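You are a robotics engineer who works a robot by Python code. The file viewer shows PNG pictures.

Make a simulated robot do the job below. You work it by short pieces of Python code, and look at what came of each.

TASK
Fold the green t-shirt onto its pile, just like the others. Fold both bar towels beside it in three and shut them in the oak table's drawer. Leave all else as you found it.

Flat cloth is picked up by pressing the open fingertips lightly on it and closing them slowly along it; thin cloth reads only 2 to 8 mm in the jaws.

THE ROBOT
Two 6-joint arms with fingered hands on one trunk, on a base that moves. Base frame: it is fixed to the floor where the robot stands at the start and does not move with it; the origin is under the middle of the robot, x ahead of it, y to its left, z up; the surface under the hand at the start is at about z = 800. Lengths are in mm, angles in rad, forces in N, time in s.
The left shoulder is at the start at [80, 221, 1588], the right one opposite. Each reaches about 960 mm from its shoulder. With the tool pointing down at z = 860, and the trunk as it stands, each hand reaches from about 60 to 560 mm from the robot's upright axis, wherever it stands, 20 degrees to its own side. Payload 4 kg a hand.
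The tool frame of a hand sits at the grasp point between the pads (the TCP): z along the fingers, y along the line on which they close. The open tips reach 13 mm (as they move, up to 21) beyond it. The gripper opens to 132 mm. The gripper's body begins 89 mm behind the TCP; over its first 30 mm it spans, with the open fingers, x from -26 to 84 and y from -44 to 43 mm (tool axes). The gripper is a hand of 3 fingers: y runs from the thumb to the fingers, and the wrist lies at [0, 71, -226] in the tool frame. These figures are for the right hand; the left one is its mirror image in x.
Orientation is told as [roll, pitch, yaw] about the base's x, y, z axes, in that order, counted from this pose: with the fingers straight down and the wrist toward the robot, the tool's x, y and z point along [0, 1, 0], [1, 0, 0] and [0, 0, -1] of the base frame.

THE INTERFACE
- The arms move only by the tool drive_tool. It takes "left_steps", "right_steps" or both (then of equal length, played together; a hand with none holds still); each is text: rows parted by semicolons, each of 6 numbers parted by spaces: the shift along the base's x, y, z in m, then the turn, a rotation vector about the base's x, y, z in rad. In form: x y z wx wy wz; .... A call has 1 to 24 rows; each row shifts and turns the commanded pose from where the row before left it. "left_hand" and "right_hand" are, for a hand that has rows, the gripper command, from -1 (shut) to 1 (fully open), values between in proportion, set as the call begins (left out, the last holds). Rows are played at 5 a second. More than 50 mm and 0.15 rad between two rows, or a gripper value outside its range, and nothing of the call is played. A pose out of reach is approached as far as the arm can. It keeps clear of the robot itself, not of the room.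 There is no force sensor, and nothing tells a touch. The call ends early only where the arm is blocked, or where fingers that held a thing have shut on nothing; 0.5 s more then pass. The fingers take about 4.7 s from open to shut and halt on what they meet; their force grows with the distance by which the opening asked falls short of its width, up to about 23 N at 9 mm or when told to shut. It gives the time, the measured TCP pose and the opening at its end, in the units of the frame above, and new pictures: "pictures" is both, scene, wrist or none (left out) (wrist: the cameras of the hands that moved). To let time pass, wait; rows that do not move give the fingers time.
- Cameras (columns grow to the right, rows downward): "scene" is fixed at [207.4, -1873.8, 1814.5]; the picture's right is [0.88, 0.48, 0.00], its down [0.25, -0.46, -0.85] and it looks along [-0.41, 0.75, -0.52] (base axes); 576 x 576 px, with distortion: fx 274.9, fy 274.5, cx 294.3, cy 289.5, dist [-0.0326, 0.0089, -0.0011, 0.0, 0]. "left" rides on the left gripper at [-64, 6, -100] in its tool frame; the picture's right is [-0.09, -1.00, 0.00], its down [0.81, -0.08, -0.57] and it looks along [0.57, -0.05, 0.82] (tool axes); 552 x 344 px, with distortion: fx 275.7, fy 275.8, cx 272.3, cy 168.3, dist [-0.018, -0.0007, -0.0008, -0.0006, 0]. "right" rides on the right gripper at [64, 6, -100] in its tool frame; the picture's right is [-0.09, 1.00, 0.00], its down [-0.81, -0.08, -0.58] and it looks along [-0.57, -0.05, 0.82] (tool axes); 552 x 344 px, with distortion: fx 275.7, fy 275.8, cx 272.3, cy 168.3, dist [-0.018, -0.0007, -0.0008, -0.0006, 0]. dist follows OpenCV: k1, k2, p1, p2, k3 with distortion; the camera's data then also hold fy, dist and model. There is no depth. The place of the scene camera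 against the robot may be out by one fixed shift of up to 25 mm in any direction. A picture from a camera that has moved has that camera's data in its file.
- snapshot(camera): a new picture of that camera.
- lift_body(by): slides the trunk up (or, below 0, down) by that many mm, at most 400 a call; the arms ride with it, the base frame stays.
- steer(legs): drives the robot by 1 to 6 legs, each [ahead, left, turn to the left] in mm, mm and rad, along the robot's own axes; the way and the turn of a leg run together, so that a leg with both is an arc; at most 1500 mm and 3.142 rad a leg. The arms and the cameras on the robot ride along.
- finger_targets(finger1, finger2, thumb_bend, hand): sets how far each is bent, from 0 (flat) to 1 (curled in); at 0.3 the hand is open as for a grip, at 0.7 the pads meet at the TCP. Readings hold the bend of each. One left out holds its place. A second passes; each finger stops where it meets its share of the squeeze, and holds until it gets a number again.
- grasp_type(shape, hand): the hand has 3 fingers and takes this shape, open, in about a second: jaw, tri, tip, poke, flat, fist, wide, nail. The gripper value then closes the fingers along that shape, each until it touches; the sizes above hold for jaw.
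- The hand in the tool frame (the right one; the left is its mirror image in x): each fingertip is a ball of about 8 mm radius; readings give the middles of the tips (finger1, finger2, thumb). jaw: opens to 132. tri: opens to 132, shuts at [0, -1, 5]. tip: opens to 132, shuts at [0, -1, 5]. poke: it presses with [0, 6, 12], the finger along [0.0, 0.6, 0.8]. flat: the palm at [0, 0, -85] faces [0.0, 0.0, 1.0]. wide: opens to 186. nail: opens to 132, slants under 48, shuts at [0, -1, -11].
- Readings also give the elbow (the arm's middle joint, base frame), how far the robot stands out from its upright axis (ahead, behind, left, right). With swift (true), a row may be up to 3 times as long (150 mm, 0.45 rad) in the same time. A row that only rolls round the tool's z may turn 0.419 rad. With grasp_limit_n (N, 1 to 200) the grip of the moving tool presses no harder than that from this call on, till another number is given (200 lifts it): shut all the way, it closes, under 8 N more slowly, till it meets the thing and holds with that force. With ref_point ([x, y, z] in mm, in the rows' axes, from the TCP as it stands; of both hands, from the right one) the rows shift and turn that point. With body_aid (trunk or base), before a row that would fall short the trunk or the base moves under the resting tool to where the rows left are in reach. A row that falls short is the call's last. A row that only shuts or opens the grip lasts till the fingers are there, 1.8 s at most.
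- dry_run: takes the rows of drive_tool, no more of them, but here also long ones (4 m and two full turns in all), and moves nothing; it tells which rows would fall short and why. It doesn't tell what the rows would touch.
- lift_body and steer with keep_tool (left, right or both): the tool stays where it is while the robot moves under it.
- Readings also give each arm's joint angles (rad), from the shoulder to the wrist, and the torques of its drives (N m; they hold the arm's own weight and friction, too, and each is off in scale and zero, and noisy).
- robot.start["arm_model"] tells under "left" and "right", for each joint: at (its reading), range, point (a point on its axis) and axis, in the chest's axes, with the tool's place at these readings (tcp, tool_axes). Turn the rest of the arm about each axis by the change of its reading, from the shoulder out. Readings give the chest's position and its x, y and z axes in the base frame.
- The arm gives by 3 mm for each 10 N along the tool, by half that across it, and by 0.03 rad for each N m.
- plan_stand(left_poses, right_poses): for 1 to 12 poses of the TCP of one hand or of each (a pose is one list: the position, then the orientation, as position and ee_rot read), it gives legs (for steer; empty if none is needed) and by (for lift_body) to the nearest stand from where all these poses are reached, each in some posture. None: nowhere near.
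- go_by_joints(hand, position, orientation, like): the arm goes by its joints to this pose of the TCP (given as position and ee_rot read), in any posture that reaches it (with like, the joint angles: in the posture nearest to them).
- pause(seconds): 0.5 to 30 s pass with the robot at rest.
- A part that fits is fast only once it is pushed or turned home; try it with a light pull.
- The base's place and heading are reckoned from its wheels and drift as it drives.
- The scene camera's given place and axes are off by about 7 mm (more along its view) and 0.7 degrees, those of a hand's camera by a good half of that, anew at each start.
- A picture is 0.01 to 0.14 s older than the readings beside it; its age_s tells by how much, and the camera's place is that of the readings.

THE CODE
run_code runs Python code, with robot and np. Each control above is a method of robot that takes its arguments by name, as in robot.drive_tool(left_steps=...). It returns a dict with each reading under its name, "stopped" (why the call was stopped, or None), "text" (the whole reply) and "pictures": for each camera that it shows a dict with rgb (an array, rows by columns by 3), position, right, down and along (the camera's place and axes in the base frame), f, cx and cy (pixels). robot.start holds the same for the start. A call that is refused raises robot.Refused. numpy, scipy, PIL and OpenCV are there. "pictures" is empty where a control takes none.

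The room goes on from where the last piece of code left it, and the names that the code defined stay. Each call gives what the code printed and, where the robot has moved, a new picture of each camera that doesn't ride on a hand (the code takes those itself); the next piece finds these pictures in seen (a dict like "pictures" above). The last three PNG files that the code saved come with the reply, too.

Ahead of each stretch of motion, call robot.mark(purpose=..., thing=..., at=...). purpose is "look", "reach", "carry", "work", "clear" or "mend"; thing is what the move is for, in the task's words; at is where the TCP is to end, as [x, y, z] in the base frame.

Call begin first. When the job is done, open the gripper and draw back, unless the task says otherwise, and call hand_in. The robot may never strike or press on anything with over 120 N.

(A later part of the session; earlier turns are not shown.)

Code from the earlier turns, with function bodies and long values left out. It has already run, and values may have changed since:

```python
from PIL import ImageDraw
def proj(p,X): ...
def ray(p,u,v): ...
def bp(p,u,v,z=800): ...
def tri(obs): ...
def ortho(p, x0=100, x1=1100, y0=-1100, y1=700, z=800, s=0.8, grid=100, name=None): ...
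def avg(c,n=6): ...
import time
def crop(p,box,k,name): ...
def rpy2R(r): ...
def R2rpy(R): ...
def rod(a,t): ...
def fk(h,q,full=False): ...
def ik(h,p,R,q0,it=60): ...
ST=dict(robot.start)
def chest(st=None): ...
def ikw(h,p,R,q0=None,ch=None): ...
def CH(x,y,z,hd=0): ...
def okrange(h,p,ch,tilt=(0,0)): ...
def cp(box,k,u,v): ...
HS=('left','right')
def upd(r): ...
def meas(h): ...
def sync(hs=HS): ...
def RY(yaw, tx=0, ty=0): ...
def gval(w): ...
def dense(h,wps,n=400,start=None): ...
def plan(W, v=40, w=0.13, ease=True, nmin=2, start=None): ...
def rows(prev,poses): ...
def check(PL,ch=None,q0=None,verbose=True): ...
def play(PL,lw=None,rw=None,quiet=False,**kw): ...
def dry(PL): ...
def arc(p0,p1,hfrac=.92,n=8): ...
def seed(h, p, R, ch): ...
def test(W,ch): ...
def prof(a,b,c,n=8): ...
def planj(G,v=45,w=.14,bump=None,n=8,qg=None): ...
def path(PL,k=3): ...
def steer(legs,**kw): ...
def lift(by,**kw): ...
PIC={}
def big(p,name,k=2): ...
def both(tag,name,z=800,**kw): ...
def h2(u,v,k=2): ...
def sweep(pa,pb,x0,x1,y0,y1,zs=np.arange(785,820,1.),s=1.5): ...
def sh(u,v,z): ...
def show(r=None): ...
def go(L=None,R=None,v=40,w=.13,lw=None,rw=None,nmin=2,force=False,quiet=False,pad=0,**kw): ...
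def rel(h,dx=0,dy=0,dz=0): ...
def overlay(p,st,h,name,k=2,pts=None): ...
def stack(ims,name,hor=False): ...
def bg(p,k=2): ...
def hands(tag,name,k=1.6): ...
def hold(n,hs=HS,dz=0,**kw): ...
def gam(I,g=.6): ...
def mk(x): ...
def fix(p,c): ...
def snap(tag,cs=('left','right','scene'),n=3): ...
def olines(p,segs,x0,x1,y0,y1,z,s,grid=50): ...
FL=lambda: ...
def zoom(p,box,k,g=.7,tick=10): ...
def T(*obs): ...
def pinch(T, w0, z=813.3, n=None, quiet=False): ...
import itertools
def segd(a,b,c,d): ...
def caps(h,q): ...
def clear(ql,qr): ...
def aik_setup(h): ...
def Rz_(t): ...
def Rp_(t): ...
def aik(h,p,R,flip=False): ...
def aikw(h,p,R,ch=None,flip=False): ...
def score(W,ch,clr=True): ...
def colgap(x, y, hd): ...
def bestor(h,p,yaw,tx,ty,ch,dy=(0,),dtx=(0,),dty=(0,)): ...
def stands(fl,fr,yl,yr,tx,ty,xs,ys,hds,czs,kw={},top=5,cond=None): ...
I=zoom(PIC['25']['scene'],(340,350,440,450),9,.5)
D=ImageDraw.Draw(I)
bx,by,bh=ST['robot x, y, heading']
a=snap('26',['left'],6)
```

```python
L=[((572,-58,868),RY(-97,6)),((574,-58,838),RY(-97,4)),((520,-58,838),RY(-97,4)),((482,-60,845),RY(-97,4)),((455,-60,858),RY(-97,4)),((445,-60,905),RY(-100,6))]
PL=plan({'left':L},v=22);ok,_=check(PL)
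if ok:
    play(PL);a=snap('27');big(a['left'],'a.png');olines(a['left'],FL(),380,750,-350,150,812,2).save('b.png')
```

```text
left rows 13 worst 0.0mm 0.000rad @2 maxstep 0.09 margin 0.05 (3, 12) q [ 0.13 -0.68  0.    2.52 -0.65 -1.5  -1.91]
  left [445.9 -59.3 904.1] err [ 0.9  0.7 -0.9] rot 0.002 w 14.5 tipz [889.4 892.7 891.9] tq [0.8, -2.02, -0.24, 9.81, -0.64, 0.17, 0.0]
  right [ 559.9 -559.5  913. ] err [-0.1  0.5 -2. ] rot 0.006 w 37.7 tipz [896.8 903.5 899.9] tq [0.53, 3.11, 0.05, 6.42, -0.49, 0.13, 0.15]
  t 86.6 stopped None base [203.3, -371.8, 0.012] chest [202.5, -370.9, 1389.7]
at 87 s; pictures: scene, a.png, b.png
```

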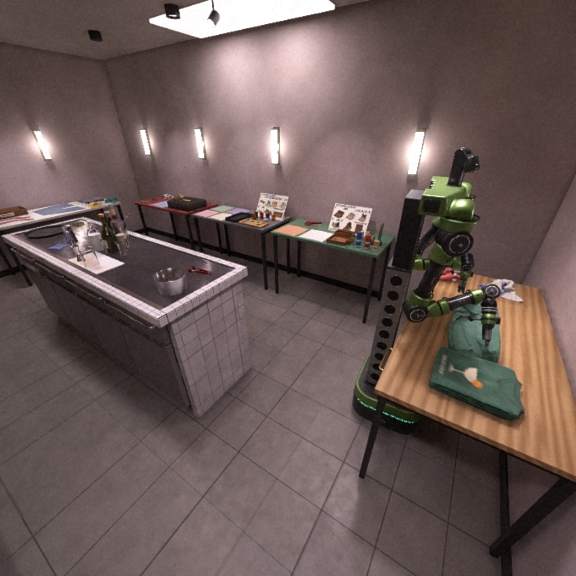

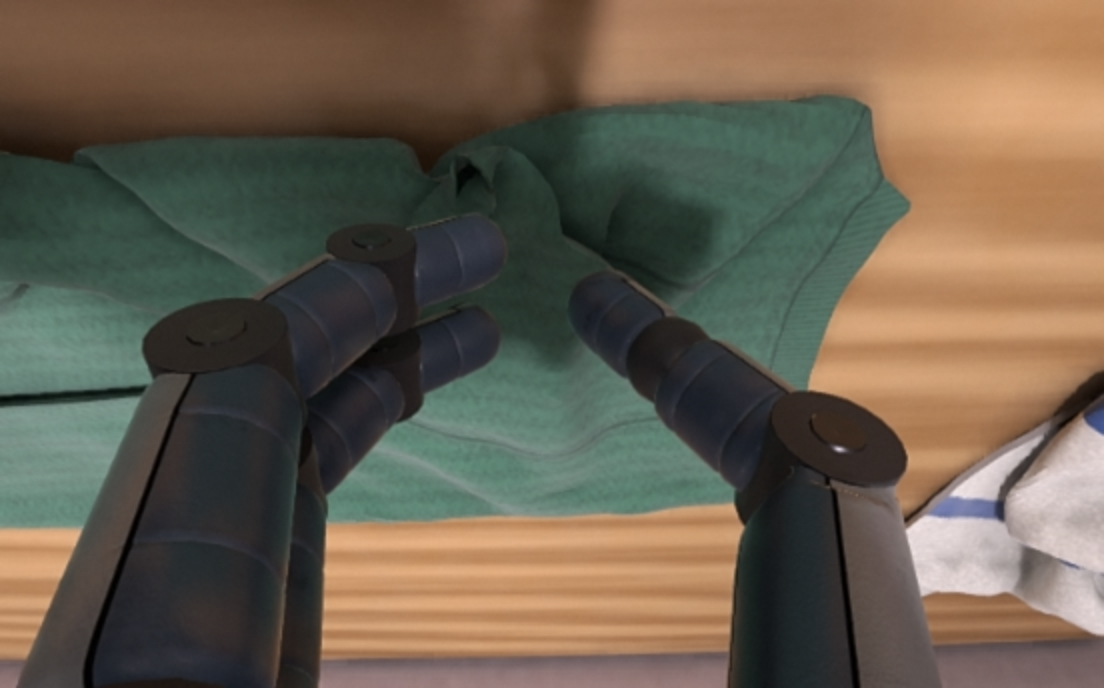

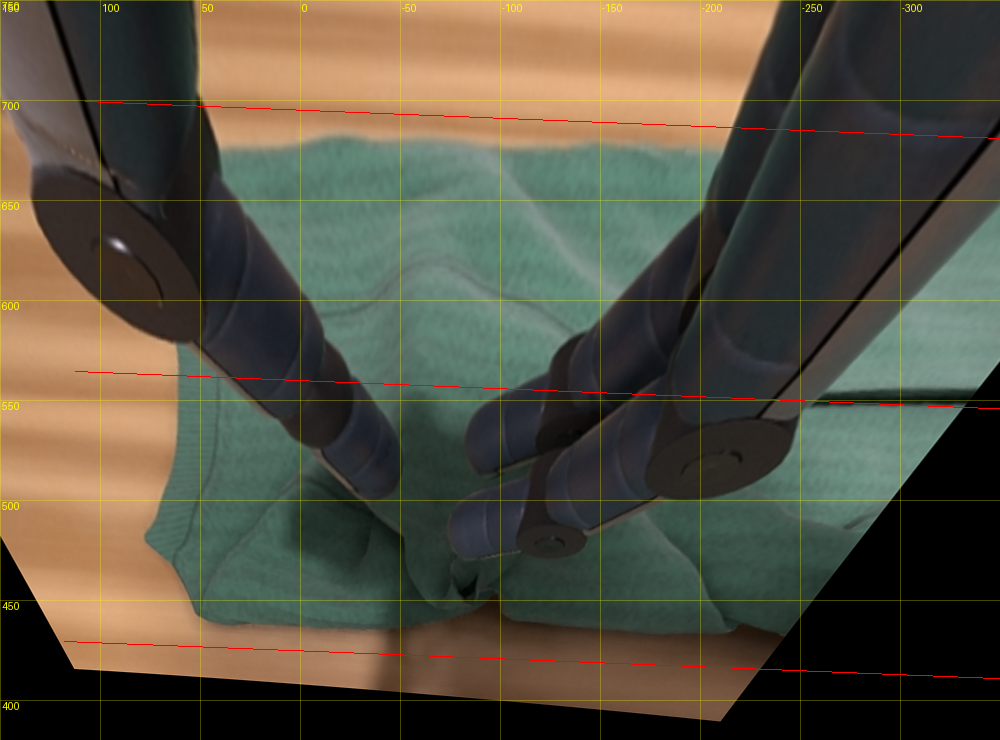

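```python
def track(W,ch,q0=None,start=None,v=45,w=.14):
    st=start or {h:(np.array(W[h][0][0],float),W[h][0][1]) for h in W}
    PL=plan({h:W[h][1:] for h in W} if start is None else W,start=st,v=v,w=w,ease=False);Q={};mg=9;js=0;wh=None
    for h in PL:
        Q[h]=[aikw(h,*st[h],ch)[0] if q0 is None else q0[h]]
        for i,(p,R) in enumerate(PL[h]):
            c=[aikw(h,p,R,ch,f) for f in (False,True)];q,m=min(c,key=lambda t:np.abs(t[0]-Q[h][-1]).max())
            js=max(js,np.abs(q-Q[h][-1]).max());Q[h].append(q)
            if m<mg: mg=m;wh=(h,i,q.round(2).tolist())
    cl=min(clear(a,b) for a,b in list(zip(Q['left'],Q['right']))[::2]) if len(PL)==2 and mg>0 else 999
    return round(float(mg),2),round(float(js),2),round(cl),wh,{h:Q[h][-1] for h in Q}
def pair(c,ang,half,tilt,yl=180,yr=0):
    # c centre, ang = heading of 'forward' (deg), hands at +-half to the side, fingers leaning forward by tilt
    Z=Rz_(np.radians(ang));c=np.array(c,float)
    return (c+Z@[0,half,0],Z@RY(yl,tilt)),(c-Z@[0,half,0],Z@RY(yr,tilt))
def WW(ps): return {'left':[p[0] for p in ps],'right':[p[1] for p in ps]}
for x,hd,cz in [(140,-30,1510),(140,-20,1510),(110,-35,1510),(140,-30,1560)]:
    print('==',x,hd,cz)
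    for y in (-330,-280): print(' up',y,track(WW([pair((535,-565,815),-93,88,0),pair((540,-500,975),-93,88,15),pair((545,-420,1070),-93,88,25)]),CH(x,y,cz,np.radians(hd)))[:4])
    for y in (40,90): print(' down',y,track(WW([pair((555,-70,1070),-93,88,25),pair((560,10,975),-93,88,30),pair((562,62,838),-93,88,30)]),CH(x,y,cz,np.radians(hd)))[:4])
    for y in (0,40,90): print(' pick',y,track(WW([pair((548,-225,818),-93,98,0),pair((548,-200,950),-93,98,20),pair((548,-150,1100),-93,98,45),pair((548,-140,1240),-93,98,60)]),CH(x,y,cz,np.radians(hd)))[:4])
print('lay')
for x,y,hd,cz in itertools.product((0,80),(-650,),(0,-15,-30),(1510,1580)):
    for yl in (180,165):
        print(x,y,hd,cz,yl,track(WW([pair((720,-775,1230),-3,98,60,yl),pair((560,-772,1100),-3,98,50,yl),pair((380,-765,885),-3,98,38,yl)]),CH(x,y,cz,np.radians(hd)))[:4])
```

```text
== 140 -30 1510
 up -330 (-0.01, 0.21, 999, ('right', 6, [-0.97, 0.15, 0.0, 2.01, 0.26, -2.01, 2.2]))
 up -280 (-0.05, 0.25, 999, ('right', 6, [-0.85, 0.1, 0.0, 2.07, 0.28, -2.05, 2.1]))
 down 40 (0.07, 0.18, 4, ('right', 0, [-0.99, 0.16, 0.0, 1.91, 0.22, -1.94, 2.18]))
 down 90 (0.03, 0.16, 31, ('right', 0, [-0.88, 0.11, 0.0, 1.97, 0.24, -1.97, 2.08]))
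 pick 0 (-0.57, 0.22, 999, ('right', 9, [-1.14, 0.41, 0.0, 2.01, -0.52, -2.57, 1.81]))
 pick 40 (-0.57, 0.25, 999, ('right', 9, [-1.06, 0.36, 0.0, 2.09, -0.56, -2.58, 1.7]))
 pick 90 (-0.56, 0.34, 999, ('right', 9, [-0.95, 0.32, 0.0, 2.16, -0.59, -2.56, 1.57]))
== 140 -20 1510
 up -330 (-0.02, 0.25, 999, ('right', 6, [-0.86, 0.06, 0.0, 2.12, 0.25, -2.02, 2.26]))
 up -280 (-0.05, 0.34, 999, ('right', 6, [-0.73, 0.01, 0.0, 2.18, 0.27, -2.06, 2.15]))
 down 40 (0.06, 0.17, 21, ('right', 0, [-0.87, 0.07, 0.0, 2.01, 0.21, -1.95, 2.24]))
 down 90 (0.03, 0.16, 43, ('right', 0, [-0.75, 0.02, 0.0, 2.08, 0.23, -1.98, 2.13]))
 pick 0 (-0.62, 0.27, 999, ('right', 9, [-1.03, 0.35, 0.0, 2.11, -0.55, -2.63, 1.84]))
 pick 40 (-0.62, 0.34, 999, ('right', 9, [-0.95, 0.3, 0.0, 2.19, -0.59, -2.63, 1.72]))
 pick 90 (-0.61, 0.57, 999, ('right', 9, [-0.83, 0.25, 0.0, 2.27, -0.62, -2.62, 1.57]))
== 110 -35 1510
 up -330 (0.02, 0.21, 47, ('right', 6, [-1.0, 0.25, 0.0, 1.87, 0.26, -1.99, 2.14]))
 up -280 (-0.02, 0.25, 999, ('right', 6, [-0.89, 0.21, 0.0, 1.93, 0.28, -2.03, 2.04]))
 down 40 (0.1, 0.21, -4, ('right', 0, [-1.02, 0.26, 0.0, 1.76, 0.23, -1.91, 2.12]))
 down 90 (0.06, 0.18, 24, ('right', 0, [-0.92, 0.22, 0.0, 1.83, 0.24, -1.95, 2.03]))
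 pick 0 (-0.49, 0.22, 999, ('right', 9, [-1.16, 0.49, 0.0, 1.87, -0.49, -2.5, 1.79]))
 pick 40 (-0.49, 0.25, 999, ('right', 9, [-1.08, 0.45, 0.0, 1.94, -0.52, -2.5, 1.69]))
 pick 90 (-0.49, 0.33, 999, ('right', 9, [-0.98, 0.41, 0.0, 2.01, -0.54, -2.49, 1.57]))
== 140 -30 1560
 up -330 (0.13, 0.28, 47, ('right', 6, [-0.97, 0.09, 0.0, 1.92, 0.24, -1.88, 2.16]))
 up -280 (0.1, 0.39, 47, ('right', 6, [-0.85, 0.04, 0.0, 1.98, 0.26, -1.91, 2.06]))
 down 40 (0.21, 0.25, 6, ('right', 0, [-0.99, 0.12, 0.0, 1.81, 0.21, -1.8, 2.15]))
 down 90 (0.17, 0.21, 31, ('right', 0, [-0.88, 0.06, 0.0, 1.87, 0.23, -1.83, 2.05]))
 pick 0 (-0.45, 0.29, 999, ('right', 9, [-1.14, 0.32, 0.0, 1.96, -0.44, -2.46, 1.92]))
 pick 40 (-0.45, 0.38, 999, ('right', 9, [-1.06, 0.27, 0.0, 2.04, -0.46, -2.45, 1.82]))
 pick 90 (-0.43, 0.55, 999, ('right', 9, [-0.95, 0.22, 0.0, 2.11, -0.49, -2.44, 1.69]))
lay
0 -650 0 1510 180 (-0.03, 0.1, 999, ('right', 1, [-0.01, 0.27, 0.0, 2.03, -0.02, -2.04, 0.05]))
0 -650 0 1510 165 (-0.03, 0.13, 999, ('right', 1, [-0.01, 0.27, 0.0, 2.03, -0.02, -2.04, 0.05]))
0 -650 0 1580 180 (0.17, 0.11, 66, ('right', 1, [-0.01, 0.18, 0.0, 1.93, -0.02, -1.84, 0.06]))
0 -650 0 1580 165 (0.12, 0.11, 66, ('left', 0, [-0.52, 0.17, 0.0, 1.66, -1.18, -0.32, -2.24]))
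0 -650 -15 1510 180 (0.03, 0.1, 66, ('right', 2, [-0.3, 0.31, 0.0, 1.9, -0.02, -1.98, 0.08]))
0 -650 -15 1510 165 (0.03, 0.15, 66, ('right', 2, [-0.3, 0.31, 0.0, 1.9, -0.02, -1.98, 0.08]))
0 -650 -15 1580 180 (0.22, 0.12, 66, ('right', 2, [-0.3, 0.24, 0.0, 1.78, -0.02, -1.79, 0.08]))
0 -650 -15 1580 165 (0.14, 0.12, 66, ('left', 0, [-0.27, 0.01, 0.0, 1.85, -1.1, -0.34, -2.32]))
0 -650 -30 1510 180 (0.1, 0.13, 66, ('right', 3, [-0.55, 0.37, 0.0, 1.74, -0.02, -1.91, 0.07]))
0 -650 -30 1510 165 (0.1, 0.17, 66, ('right', 3, [-0.55, 0.37, 0.0, 1.74, -0.02, -1.91, 0.07]))
0 -650 -30 1580 180 (0.29, 0.13, 66, ('right', 3, [-0.55, 0.3, 0.0, 1.61, -0.01, -1.72, 0.08]))
0 -650 -30 1580 165 (0.11, 0.16, 66, ('left', 0, [0.03, -0.15, 0.0, 2.01, -1.03, -0.31, -2.39]))
80 -650 0 1510 180 (-0.11, 0.11, 999, ('right', 0, [-0.01, 0.2, 0.0, 2.22, -0.02, -2.11, 0.05]))
80 -650 0 1510 165 (-0.11, 0.12, 999, ('right', 0, [-0.01, 0.2, 0.0, 2.22, -0.02, -2.11, 0.05]))
80 -650 0 1580 180 (0.11, 0.13, 66, ('right', 0, [-0.01, 0.08, 0.0, 2.13, -0.02, -1.9, 0.06]))
80 -650 0 1580 165 (0.11, 0.12, 66, ('right', 0, [-0.01, 0.08, 0.0, 2.13, -0.02, -1.9, 0.06]))
80 -650 -15 1510 180 (-0.05, 0.11, 999, ('right', 1, [-0.3, 0.23, 0.0, 2.1, -0.03, -2.06, 0.08]))
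80 -650 -15 1510 165 (-0.05, 0.13, 999, ('right', 1, [-0.3, 0.23, 0.0, 2.1, -0.03, -2.06, 0.08]))
80 -650 -15 1580 180 (0.15, 0.13, 67, ('right', 1, [-0.3, 0.13, 0.0, 2.0, -0.03, -1.86, 0.08]))
80 -650 -15 1580 165 (0.15, 0.13, 66, ('right', 1, [-0.3, 0.13, 0.0, 2.0, -0.03, -1.86, 0.08]))
80 -650 -30 1510 180 (0.01, 0.15, 66, ('right', 2, [-0.56, 0.27, 0.0, 1.96, -0.02, -2.0, 0.07]))
80 -650 -30 1510 165 (0.01, 0.17, 66, ('right', 2, [-0.56, 0.27, 0.0, 1.96, -0.02, -2.0, 0.07]))
80 -650 -30 1580 180 (0.2, 0.15, 67, ('right', 2, [-0.56, 0.19, 0.0, 1.85, -0.02, -1.8, 0.08]))
80 -650 -30 1580 165 (0.2, 0.17, 66, ('right', 2, [-0.56, 0.19, 0.0, 1.85, -0.02, -1.8, 0.08]))
at 87 s; pictures: none, as the robot has not moved
```

```python
UP=WW([pair((535,-565,815),-93,88,0),pair((540,-510,960),-93,88,12),pair((545,-440,1050),-93,88,20)])
DN=WW([pair((555,-50,1050),-93,88,20),pair((560,25,965),-93,88,28),pair((562,72,838),-93,88,30)])
PK=WW([pair((548,-222,818),-93,98,0),pair((548,-205,930),-86,98,10),pair((570,-185,1080),-62,98,35),pair((640,-180,1225),-30,98,60)])
for x,hd,cz in itertools.product((110,150),(-12,-22,-32),(1545,1583)):
    print('==',x,hd,cz,round(colgap(x,-330,np.radians(hd))))
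    for y in (-330,-270):
        print('   ',y,track(UP,CH(x,y,cz,np.radians(hd)))[:3],track(DN,CH(x+15,y+390,cz,np.radians(hd)))[:3],track(PK,CH(x+15,y+390,cz,np.radians(hd)))[:4])
```

```text
== 110 -12 1545 132
    -330 (0.06, 0.4, 41) (0.24, 0.25, 34) (-0.15, 2.73, 999, ('right', 8, [-0.23, -0.13, 0.0, 2.37, -0.06, -2.16, 0.84]))
    -270 (-0.26, 0.41, 999) (0.2, 0.25, 46) (-0.47, 2.8, 999, ('left', 0, [-0.64, 0.81, 0.0, 0.21, 0.92, -0.61, 1.75]))
== 110 -12 1583 132
    -330 (-0.2, 0.48, 999) (-0.01, 0.41, 999) (-0.38, 2.52, 999, ('left', 0, [-0.57, 0.74, 0.0, 0.21, 1.02, -0.62, 1.58]))
    -270 (-0.5, 0.51, 999) (-0.06, 0.47, 999) (-0.71, 2.65, 999, ('left', 0, [-0.64, 0.77, 0.0, 0.21, 0.97, -0.59, 1.69]))
== 110 -22 1545 107
    -330 (0.16, 0.35, 47) (0.25, 0.22, 24) (-0.15, 2.71, 999, ('right', 8, [-0.41, -0.02, 0.0, 2.26, -0.06, -2.16, 0.84]))
    -270 (0.05, 0.38, 41) (0.2, 0.22, 46) (-0.16, 2.79, 999, ('left', 0, [-0.49, 0.78, 0.0, 0.21, 0.96, -0.58, 1.71]))
== 110 -22 1583 107
    -330 (0.09, 0.44, 42) (0.17, 0.3, 32) (-0.08, 2.49, 999, ('left', 0, [-0.41, 0.7, 0.0, 0.21, 1.07, -0.59, 1.53]))
    -270 (-0.21, 0.48, 999) (0.15, 0.3, 46) (-0.41, 2.65, 999, ('left', 0, [-0.49, 0.74, 0.0, 0.21, 1.01, -0.56, 1.65]))
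== 110 -32 1545 80
    -330 (0.16, 0.24, 47) (0.25, 0.26, 8) (-0.13, 2.67, 999, ('right', 8, [-0.56, 0.08, 0.0, 2.14, -0.05, -2.14, 0.83]))
    -270 (0.11, 0.37, 47) (0.2, 0.21, 35) (-0.13, 2.78, 999, ('right', 7, [-0.4, 0.07, 0.0, 2.09, 0.02, -2.14, 0.81]))
== 110 -32 1583 80
    -330 (0.26, 0.36, 47) (-0.02, 0.41, 999) (-0.02, 2.4, 999, ('right', 8, [-0.56, 0.03, 0.0, 2.08, -0.05, -2.02, 0.84]))
    -270 (0.08, 0.43, 43) (0.21, 0.28, 43) (-0.11, 2.63, 999, ('left', 0, [-0.32, 0.7, 0.0, 0.21, 1.06, -0.54, 1.59]))
== 150 -12 1545 92
    -330 (0.17, 0.47, 47) (0.26, 0.21, 33) (-0.14, 2.8, 999, ('left', 9, [-0.59, -0.14, 0.0, 2.1, 3.0, 0.38, 0.1]))
    -270 (-0.05, 0.46, 999) (0.22, 0.21, 46) (-0.27, 2.86, 999, ('left', 0, [-0.7, 0.79, 0.0, 0.21, 0.94, -0.56, 1.76]))
== 150 -12 1583 92
    -330 (0.01, 0.37, 41) (0.21, 0.28, 42) (-0.17, 2.67, 999, ('left', 0, [-0.63, 0.71, 0.0, 0.21, 1.05, -0.57, 1.58]))
    -270 (-0.3, 0.36, 999) (0.16, 0.29, 46) (-0.51, 2.76, 999, ('left', 0, [-0.7, 0.75, 0.0, 0.21, 0.99, -0.54, 1.7]))
== 150 -22 1545 67
    -330 (0.16, 0.27, 47) (0.25, 0.2, 22) (-0.15, 2.77, 999, ('right', 8, [-0.41, -0.13, 0.0, 2.37, -0.06, -2.16, 0.85]))
    -270 (0.11, 0.6, 46) (0.2, 0.2, 46) (-0.15, 2.84, 999, ('left', 8, [-0.52, -0.11, 0.0, 2.04, 3.02, 0.44, 0.09]))
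== 150 -22 1583 67
    -330 (0.27, 0.48, 47) (0.35, 0.25, 32) (-0.02, 2.61, 999, ('right', 8, [-0.41, -0.18, 0.0, 2.29, -0.05, -2.03, 0.85]))
    -270 (-0.02, 0.42, 999) (0.31, 0.25, 46) (-0.22, 2.74, 999, ('left', 0, [-0.54, 0.72, 0.0, 0.21, 1.04, -0.51, 1.66]))
== 150 -32 1545 40
    -330 (0.15, 0.22, 47) (0.24, 0.22, 5) (-0.15, 2.73, 999, ('right', 8, [-0.56, -0.02, 0.0, 2.26, -0.06, -2.15, 0.83]))
    -270 (0.1, 0.28, 47) (0.2, 0.19, 36) (-0.14, 2.82, 999, ('right', 7, [-0.38, -0.03, 0.0, 2.2, 0.02, -2.15, 0.8]))
== 150 -32 1583 40
    -330 (0.26, 0.28, 47) (0.2, 0.29, 18) (-0.03, 2.52, 999, ('right', 8, [-0.56, -0.08, 0.0, 2.19, -0.05, -2.03, 0.84]))
    -270 (0.2, 0.62, 47) (0.3, 0.23, 43) (-0.06, 2.71, 999, ('left', 8, [-0.36, -0.24, 0.0, 2.04, 2.92, 0.32, 0.19]))
at 87 s; pictures: none, as the robot has not moved
```

```python
def pair(c,ang,half,tilt,yl=-12,yr=-12):
    Z=Rz_(np.radians(ang));c=np.array(c,float)
    return (c+Z@[0,half,0],Z@RY(yl,tilt)),(c-Z@[0,half,0],Z@RY(yr,tilt))
def sc(r): return min(r[0],r[2]/120) if r[1]<.7 else -1
t0=time.time();best=[]
for yl,yr in [(-15,-15),(-25,-15)]:
  UP=WW([pair((535,-565,815),-93,90,0,yl,yr),pair((540,-510,960),-93,90,22,yl,yr),pair((545,-440,1050),-93,90,35,yl,yr)])
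  DN=WW([pair((555,-50,1050),-93,90,35,yl,yr),pair((560,25,965),-93,90,35,yl,yr),pair((562,72,838),-93,90,30,yl,yr)])
  PK=WW([pair((548,-222,818),-93,98,0,yl,yr),pair((548,-215,930),-86,98,20,yl,yr),pair((570,-215,1080),-68,98,45,yl,yr),pair((620,-230,1225),-45,98,68,yl,yr)])
  for x,hd,cz in itertools.product((60,110,160),(-20,-35,-50),(1530,1583)):
    if colgap(x,-450,np.radians(hd))<25: continue
    f=lambda W,ys:[(y,round(sc(track(W,CH(x,y,cz,np.radians(hd)),v=90,w=.25)),2)) for y in ys]
    g=lambda l:[t for t in l if t[1]>.05]
    print(yl,yr,x,hd,cz,g(f(UP,range(-650,-249,80))),'|',g(f(DN,range(-100,381,80))),'|',g(f(PK,range(-340,61,80))))
print(time.time()-t0)
```

```text
-15 -15 60 -20 1530 [] | [] | [(-20, 0.08)]
-15 -15 60 -20 1583 [] | [] | [(-100, 0.2)]
-15 -15 60 -35 1530 [] | [(300, 0.14)] | [(-100, 0.12), (60, 0.15)]
-15 -15 60 -35 1583 [] | [] | [(-20, 0.28)]
-15 -15 60 -50 1530 [] | [(300, 0.08), (380, 0.2)] | [(-20, 0.12)]
-15 -15 60 -50 1583 [] | [] | []
-15 -15 110 -20 1530 [] | [(220, 0.09), (300, 0.16)] | []
-15 -15 110 -20 1583 [] | [(220, 0.13)] | [(-20, 0.09)]
-15 -15 110 -35 1530 [(-250, 0.1)] | [(220, 0.06), (300, 0.2), (380, 0.19)] | [(-100, 0.07)]
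-15 -15 110 -35 1583 [] | [(220, 0.09), (300, 0.21)] | [(60, 0.09)]
-15 -15 110 -50 1530 [] | [(300, 0.16), (380, 0.2)] | []
-15 -15 110 -50 1583 [] | [(300, 0.19), (380, 0.19)] | [(-100, 0.07)]
-15 -15 160 -20 1530 [] | [(220, 0.16), (300, 0.21)] | []
-15 -15 160 -20 1583 [] | [(220, 0.19)] | [(-180, 0.09), (-20, 0.17)]
-25 -15 60 -20 1530 [] | [] | [(-20, 0.08)]
-25 -15 60 -20 1583 [] | [] | [(-100, 0.2)]
-25 -15 60 -35 1530 [] | [(300, 0.11)] | [(-100, 0.12), (60, 0.15)]
-25 -15 60 -35 1583 [] | [] | []
-25 -15 60 -50 1530 [] | [(380, 0.19)] | [(-20, 0.14)]
-25 -15 60 -50 1583 [] | [] | []
-25 -15 110 -20 1530 [] | [(300, 0.19)] | []
-25 -15 110 -20 1583 [] | [(220, 0.09)] | [(-180, 0.09), (-20, 0.17)]
-25 -15 110 -35 1530 [(-250, 0.07)] | [(300, 0.17), (380, 0.25)] | [(-100, 0.06)]
-25 -15 110 -35 1583 [] | [(220, 0.06), (300, 0.21)] | [(-100, 0.16), (60, 0.16)]
-25 -15 110 -50 1530 [] | [(300, 0.13), (380, 0.27)] | []
-25 -15 110 -50 1583 [] | [(300, 0.15), (380, 0.19)] | [(-100, 0.06), (-20, 0.12)]
-25 -15 160 -20 1530 [] | [(220, 0.12), (300, 0.26)] | []
-25 -15 160 -20 1583 [] | [(220, 0.16), (300, 0.1)] | [(-180, 0.09)]
3.729907274246216
at 87 s; pictures: none, as the robot has not moved
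```

```python
yl,yr=-15,-12
PK=WW([pair((548,-222,818),-93,98,0,yl,yr),pair((548,-215,930),-88,98,22,yl,yr),pair((570,-215,1080),-70,98,50,yl,yr),pair((620,-230,1225),-45,98,72,yl,yr)])
for x,y,hd in itertools.product((60,110,150),(-180,-100,-20,60),(-22,-35)):
    r=track(PK,CH(x,y,1583,np.radians(hd)));print(x,y,hd,r[:4])
print('lay')
for x,y,hd in itertools.product((0,60),(-560,-640),(-15,-30)):
    print(x,y,hd,track(WW([pair((740,-778,1200),-3,98,68,yl,yr),pair((560,-772,1060),-3,98,55,yl,yr),pair((380,-765,885),-3,98,40,yl,yr)]),CH(x,y,1583,np.radians(hd)))[:4])
```

```text
60 -180 -22 (0.19, 0.57, -9, ('right', 9, [-1.03, 0.2, 0.0, 1.78, -0.41, -1.82, 1.63]))
60 -180 -35 (0.25, 0.38, -19, ('right', 9, [-1.18, 0.3, 0.0, 1.65, -0.4, -1.75, 1.58]))
60 -100 -22 (-0.13, 0.65, 999, ('left', 0, [-0.31, 0.72, 0.0, 0.21, -0.58, -1.21, -0.86]))
60 -100 -35 (0.25, 0.61, 12, ('left', 0, [-0.07, 0.38, 0.0, 0.82, -0.55, -1.43, -1.02]))
60 -20 -22 (-0.53, 0.65, 999, ('left', 0, [-0.42, 0.77, 0.0, 0.21, -0.54, -1.3, -0.81]))
60 -20 -35 (-0.14, 0.66, 999, ('left', 0, [-0.19, 0.72, 0.0, 0.21, -0.54, -1.26, -0.79]))
60 60 -22 (-1.0, 0.6, 999, ('left', 0, [-0.5, 0.81, 0.0, 0.21, -0.5, -1.38, -0.77]))
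60 60 -35 (-0.59, 0.64, 999, ('left', 0, [-0.28, 0.77, 0.0, 0.21, -0.5, -1.34, -0.75]))
110 -180 -22 (0.14, 0.45, -1, ('right', 9, [-1.11, 0.1, 0.0, 1.91, -0.43, -1.87, 1.68]))
110 -180 -35 (0.14, 0.31, -13, ('left', 11, [0.63, -0.31, 0.0, 2.42, 0.27, -1.58, -0.88]))
110 -100 -22 (0.14, 0.5, 28, ('left', 0, [-0.37, 0.44, 0.0, 0.71, -0.53, -1.43, -0.93]))
110 -100 -35 (0.17, 0.47, 23, ('left', 11, [0.3, -0.27, 0.0, 2.39, 0.09, -1.54, -0.6]))
110 -20 -22 (-0.28, 0.53, 999, ('left', 0, [-0.48, 0.74, 0.0, 0.21, -0.52, -1.3, -0.75]))
110 -20 -35 (0.11, 0.46, 34, ('left', 0, [-0.26, 0.47, 0.0, 0.67, -0.5, -1.47, -0.84]))
110 60 -22 (-0.76, 0.48, 999, ('left', 0, [-0.56, 0.79, 0.0, 0.21, -0.48, -1.38, -0.71]))
110 60 -35 (-0.36, 0.46, 999, ('left', 0, [-0.35, 0.75, 0.0, 0.21, -0.48, -1.35, -0.68]))
150 -180 -22 (0.1, 0.35, 7, ('right', 9, [-1.18, 0.03, 0.0, 2.0, -0.44, -1.91, 1.74]))
150 -180 -35 (0.06, 0.28, -8, ('left', 11, [0.63, -0.43, 0.0, 2.51, 0.27, -1.54, -0.89]))
150 -100 -22 (0.15, 0.68, 35, ('right', 9, [-1.0, -0.11, 0.0, 2.14, -0.41, -1.86, 1.58]))
150 -100 -35 (0.09, 0.38, 31, ('left', 11, [0.24, -0.39, 0.0, 2.48, 0.06, -1.5, -0.55]))
150 -20 -22 (-0.1, 0.71, 999, ('left', 0, [-0.54, 0.71, 0.0, 0.21, -0.5, -1.3, -0.7]))
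150 -20 -35 (0.18, 0.64, 35, ('left', 11, [-0.06, -0.26, 0.0, 2.39, -0.11, -1.54, -0.29]))
150 60 -22 (-0.59, 0.67, 999, ('left', 0, [-0.62, 0.77, 0.0, 0.21, -0.46, -1.39, -0.66]))
150 60 -35 (-0.19, 0.64, 999, ('left', 0, [-0.41, 0.73, 0.0, 0.21, -0.45, -1.35, -0.63]))
lay
0 -560 -15 (0.32, 0.09, 35, ('left', 4, [-0.57, 0.14, 0.0, 1.64, -0.32, -1.69, 0.55]))
0 -560 -30 (0.28, 0.11, 35, ('left', 3, [-0.28, 0.03, 0.0, 1.83, -0.35, -1.73, 0.5]))
0 -640 -15 (0.33, 0.09, 35, ('left', 3, [-0.39, 0.05, 0.0, 1.81, -0.33, -1.67, 0.36]))
0 -640 -30 (0.32, 0.11, 35, ('left', 2, [-0.08, -0.04, 0.0, 1.97, -0.34, -1.69, 0.3]))
60 -560 -15 (0.26, 0.09, 35, ('left', 3, [-0.64, 0.09, 0.0, 1.76, -0.36, -1.75, 0.59]))
60 -560 -30 (0.23, 0.09, 35, ('left', 2, [-0.35, -0.01, 0.0, 1.94, -0.4, -1.78, 0.54]))
60 -640 -15 (0.29, 0.09, 35, ('left', 2, [-0.45, -0.0, 0.0, 1.93, -0.37, -1.72, 0.4]))
60 -640 -30 (0.28, 0.09, 35, ('left', 1, [-0.13, -0.09, 0.0, 2.08, -0.38, -1.73, 0.33]))
at 87 s; pictures: none, as the robot has not moved
```

```python
def leg_to(x,y,hd):
    bx,by,bh=ST['robot x, y, heading'];th=np.radians(hd)-bh
    d=Rz_(-bh-th/2)[:2,:2]@np.array([x-bx,y-by]);d/=np.sinc(th/2/np.pi)
    return [float(d[0]),float(d[1]),float(th)]
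def planq(G,v=48,w=.145,bump=None,n=8,mid=None):
    qg={}
    for h,(p,R) in G.items():
        q,m=aikw(h,p,R);q,e,a=ikw(h,p,R,q);qg[h]=q
        if m<0 or e>1: print('goal?',h,m,e)
    return planj(G,v,w,bump,n,qg)
def pinfo(PL):
    Q={h:[np.array(ST[h+'_joint angles'])] for h in HS}
    n=len(next(iter(PL.values())))
    for h in HS:
        for i in range(n): Q[h].append(ikw(h,*PL[h][i],Q[h][-1])[0] if h in PL else Q[h][-1])
    c,A=chest();lo={h:min(min((A@a+c)[2]-r,(A@b+c)[2]-r) for q in Q[h] for a,b,r in caps(h,q)[:5]) for h in HS}
    print('clear',round(min(clear(a,b) for a,b in zip(Q['left'],Q['right']))),'lowest body',{h:round(lo[h]) for h in lo},'tcp zmin',{h:round(min(p[2] for p,R in PL[h])) for h in PL},'xmax',{h:round(max(p[0] for p,R in PL[h])) for h in PL})
robot.mark(purpose='reach',thing='green t-shirt',at=[622,-565,900])
lift(172)
steer([leg_to(145,-310,-22)])
PL=planq({'left':((612,-560,905),RY(87)),'right':((440,-555,905),RY(-93))});ok,_=check(PL);pinfo(PL);path(PL);dry(PL)
```

```text
left [ 445.9  -59.  1075.2] err [0. 0. 0.] rot 0.000 w 14.5 tipz [1060.5 1063.9 1063. ] tq [0.21, -2.12, -0.28, 9.65, -0.63, -0.02, -0.01]
  right [ 559.7 -559.9 1084.8] err [0. 0. 0.] rot 0.000 w 37.7 tipz [1068.6 1075.4 1071.6] tq [0.69, 3.27, -0.27, 6.68, -0.57, 0.06, 0.13]
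  t 89.4 stopped None base [203.3, -371.8, 0.012] chest [202.5, -371.1, 1561.2]
  left [ 486.6 -109.7 1076. ] err [0. 0. 0.] rot 0.000 w 14.5 tipz [1061.3 1064.7 1063.8] tq [1.1, -1.9, -0.48, 9.39, -0.58, 0.18, -0.01]
  right [ 405.4 -616.3 1085.5] err [0. 0. 0.] rot 0.000 w 37.7 tipz [1069.3 1076.  1072.3] tq [0.24, 2.72, 0.07, 6.65, -0.5, 0.06, 0.19]
  t 91.6 stopped None base [146.0, -309.2, -0.375] chest [144.2, -307.3, 1561.2]
  left rows 31 worst 0.0mm 0.000rad @2 maxstep 0.15 margin 0.07 (3, 0) q [-0.47  0.3   0.    1.13  0.57 -0.98  2.15]
  right rows 31 worst 0.0mm 0.000rad @2 maxstep 0.10 margin 0.01 (5, 0) q [-0.1  -0.17  0.    1.69  0.68 -1.68  1.36]
clear 43 lowest body {'left': 960, 'right': 967} tcp zmin {'left': 905, 'right': 905} xmax {'left': 732, 'right': 497}
left [(495, -119, 1072), (555, -186, 1045), (613, -251, 1031), (662, -303, 1024), (700, -343, 1013), (723, -375, 996), (732, -405, 971), (721, -438, 943), (693, -477, 917), (650, -523, 907), (612, -560, 905)]
right [(409, -615, 1083), (438, -605, 1062), (464, -597, 1042), (483, -595, 1024), (494, -596, 1005), (496, -598, 985), (493, -598, 965), (483, -595, 944), (468, -585, 925), (452, -570, 912), (440, -555, 905)]
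every row is in reach
left fingertips at the last pose, as now bent (base frame): [[625.0, -546.0, 900.0], [601.0, -545.0, 900.0], [611.0, -577.0, 901.0]]
right fingertips at the last pose, as now bent (base frame): [[451.0, -582.0, 899.0], [427.0, -582.0, 900.0], [442.0, -527.0, 901.0]]
at 92 s; pictures: scene
```

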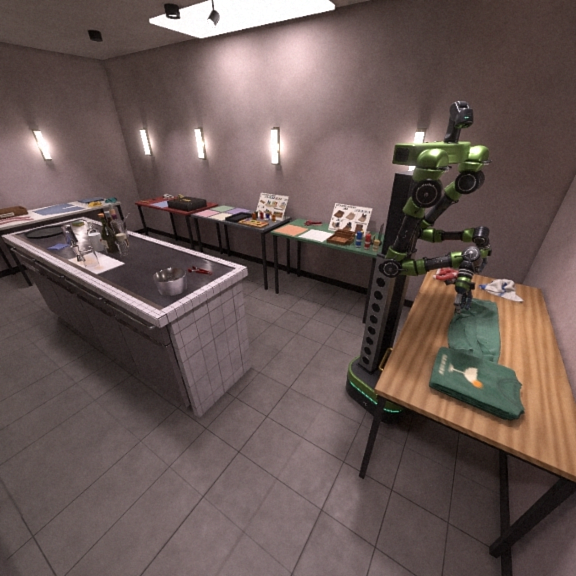

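```python
a=snap('28');olines(a['scene'],FL(),300,850,-750,200,806,1.3).save('c.png')
PL=planq({'left':((612,-560,905),RY(87)),'right':((440,-555,905),RY(-93))},w=.2);print(len(PL['left']))
play(PL,lw=46,rw=46,swift=True)
a=snap('29');hands('29','a.png')
stack([olines(a[h],FL(),350,720,-680,-380,805,2.4) for h in HS],'b.png',True)
```

```text
23
  left [ 611.3 -560.1  904.7] err [-0.7 -0.1 -0.3] rot 0.002 w 45.2 tipz [891.8 891.6 892.7] tq [0.83, 10.63, -0.09, 9.2, 0.37, 0.08, 0.01]
  right [ 440.  -556.4  904.8] err [ 0.  -1.4 -0.2] rot 0.004 w 45.6 tipz [891.5 891.8 892.7] tq [0.66, 5.01, -0.1, 6.99, 0.49, -0.14, 0.09]
  t 97.4 stopped None base [146.0, -309.1, -0.375] chest [146.5, -309.7, 1561.2]
at 97 s; pictures: scene, c.png, a.png, b.png
```

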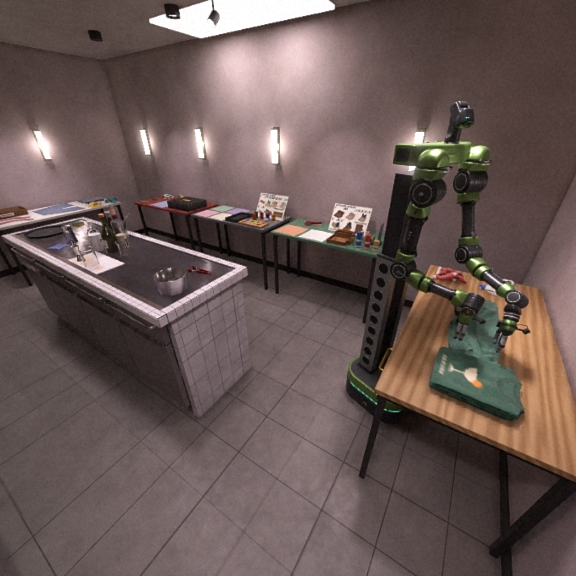

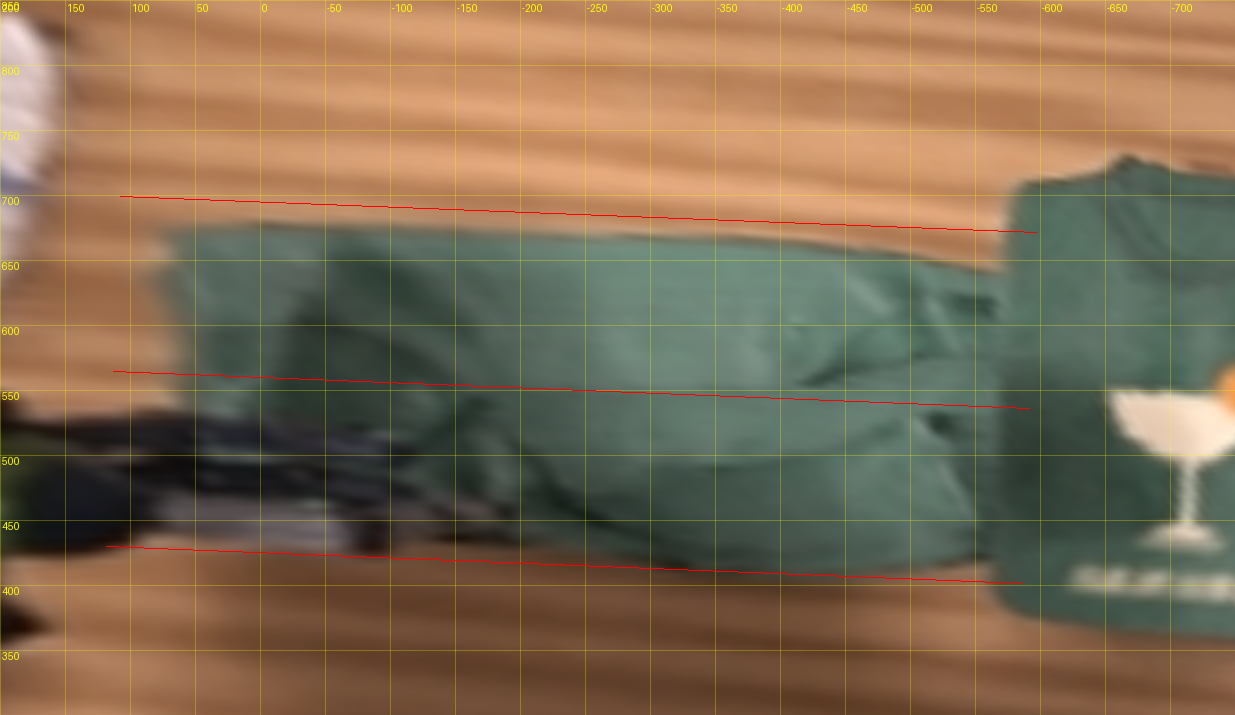

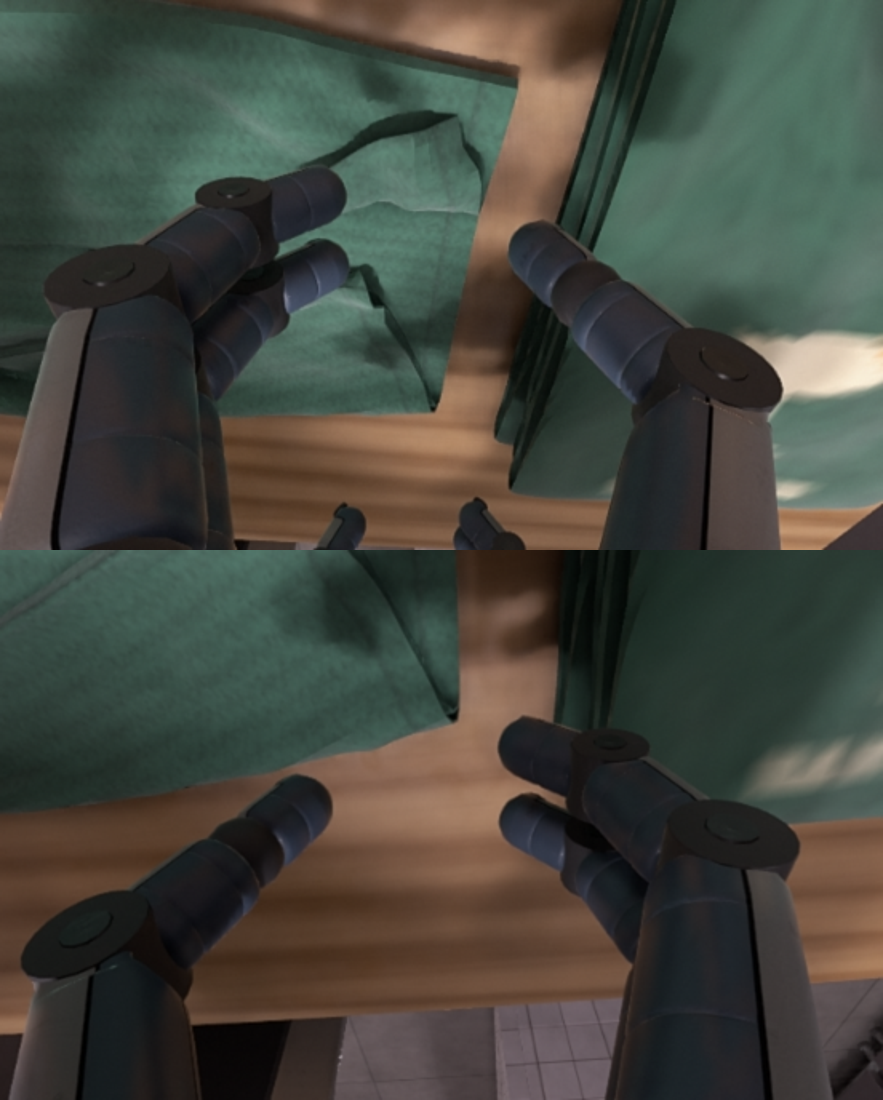

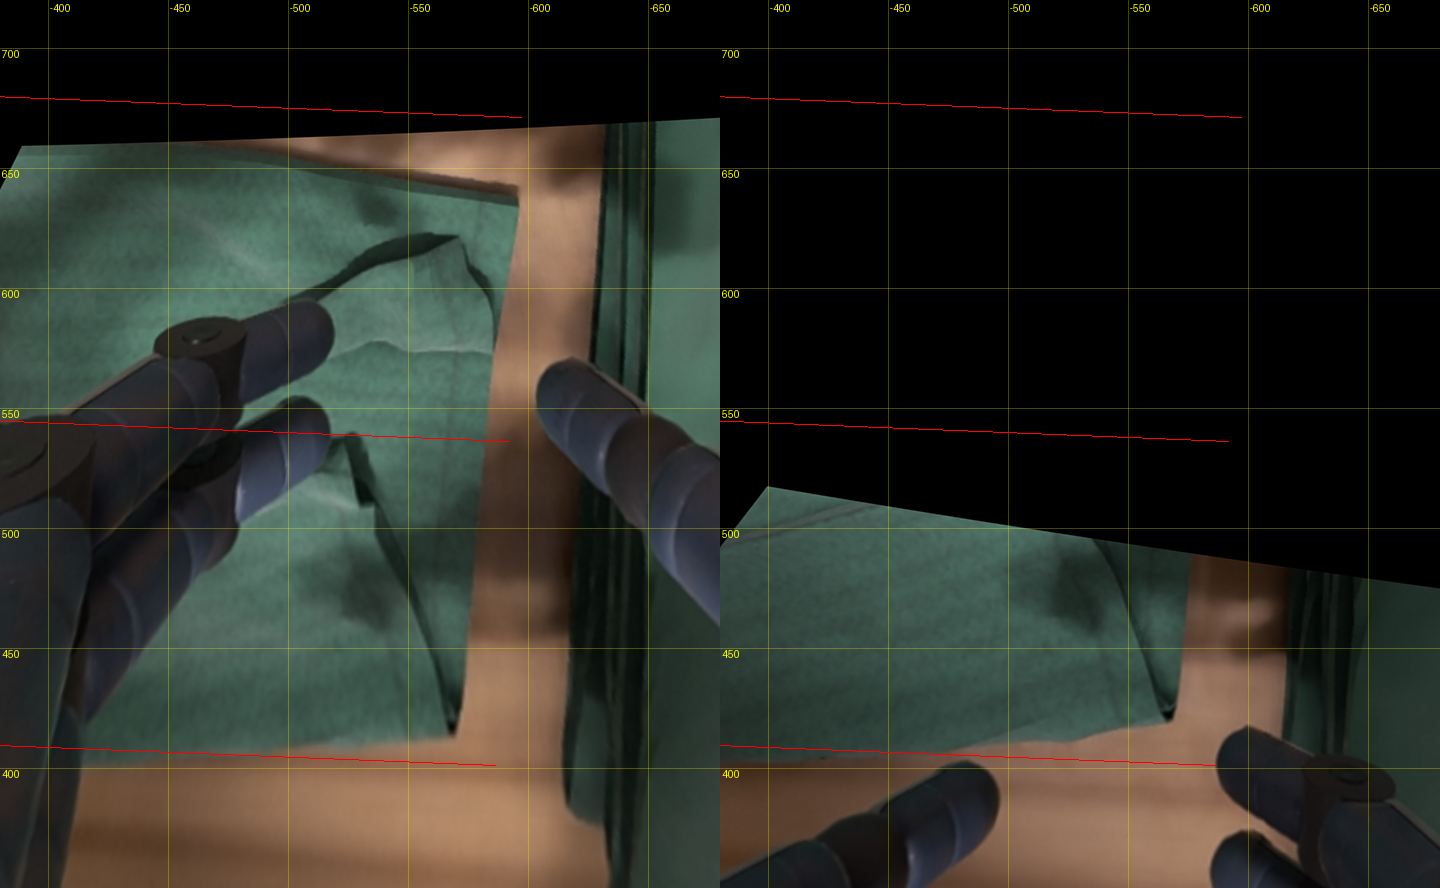

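```python
robot.mark(purpose='reach',thing='green t-shirt',at=[613,-554,815])
go([((613,-555,850),RY(85,0,1)),((613,-554,826),RY(84,0,1)),((613,-554,816),RY(84,0,1))],[((441,-538,850),RY(-95,0,2)),((441,-536,826),RY(-96,0,2)),((441,-536,815),RY(-96,0,2))],v=14,pad=1)
a=snap('30',HS);hands('30','a.png')
```

```text
left [ 613.6 -554.9  818.4] err [ 0.6 -0.9  2.4] rot 0.002 w 45.7 tipz [806.  805.9 805.9] tq [1.14, 9.82, -0.38, 5.68, -0.25, 0.22, -0.13]
  right [ 441.8 -537.3  817.6] err [ 0.8 -1.3  2.6] rot 0.007 w 45.7 tipz [802.8 804.1 806.4] tq [0.68, 3.81, 0.17, 4.42, 0.2, 0.0, 0.09]
  t 99.9 stopped None base [146.0, -309.1, -0.375] chest [145.3, -309.1, 1561.3]
at 100 s; pictures: scene, a.png
```

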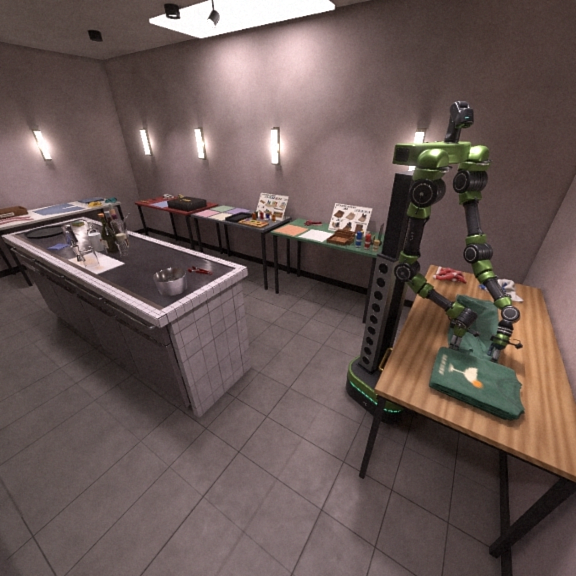

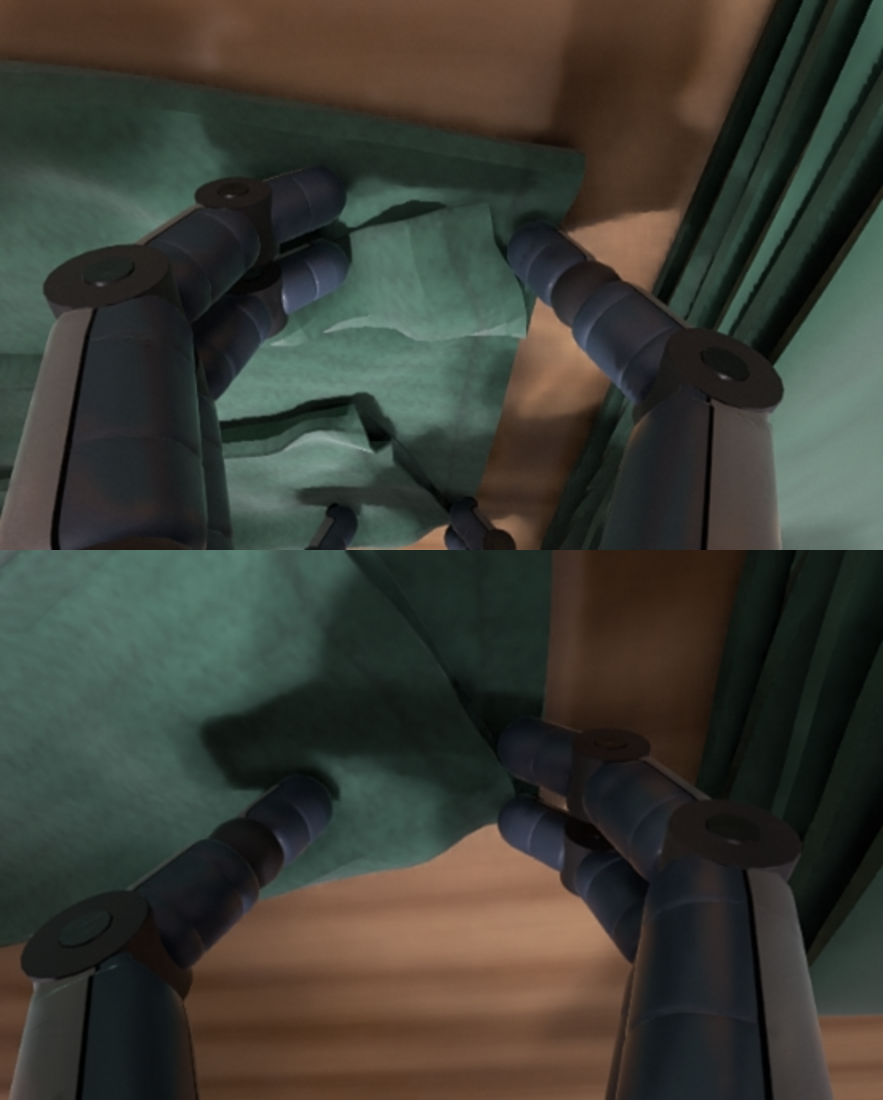

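```python
pinch({'left':(0,12),'right':(0,-4)},46,z=814.5)
snap('31',HS)
robot.mark(purpose='work',thing='green t-shirt',at=[655,70,838])
go(((615,-528,880),RY(86,0,-4)),((441,-522,880),RY(-94,0,-4)),v=22)
a=snap('32');hands('31','a.png');hands('32','b.png');crop(a['scene'],(420,270,540,390),9,'c.png')
```

```text
left [ 614.  -543.3  816.8] err [ 1.  -1.3  2.3] rot 0.003 w 10.4 tipz [804.6 805.7 806.7] tq [0.64, 9.87, -0.35, 4.51, 0.04, 0.04, -0.08]
  right [ 442.5 -540.2  816.9] err [ 1.5 -0.2  2.4] rot 0.002 w 4.2 tipz [802.7 804.8 806.3] tq [0.69, 4.04, -0.05, 4.43, 0.09, 0.0, 0.09]
  t 103.0 stopped None base [146.0, -309.1, -0.375] chest [145.7, -308.7, 1561.1]
  left [ 614.6 -528.8  880.6] err [-0.4 -0.8  0.6] rot 0.006 w 9.7 tipz [868.1 868.7 871.5] tq [0.43, 10.46, -0.44, 8.98, 0.43, 0.21, 0.03]
  right [ 441.2 -522.3  880.8] err [ 0.2 -0.3  0.8] rot 0.003 w 4.2 tipz [867.1 869.1 870.6] tq [0.79, 5.25, -0.26, 6.6, 0.4, -0.05, 0.09]
  t 105.4 stopped None base [146.0, -309.1, -0.375] chest [146.5, -309.3, 1561.2]
at 105 s; pictures: scene, a.png, b.png, c.png
```

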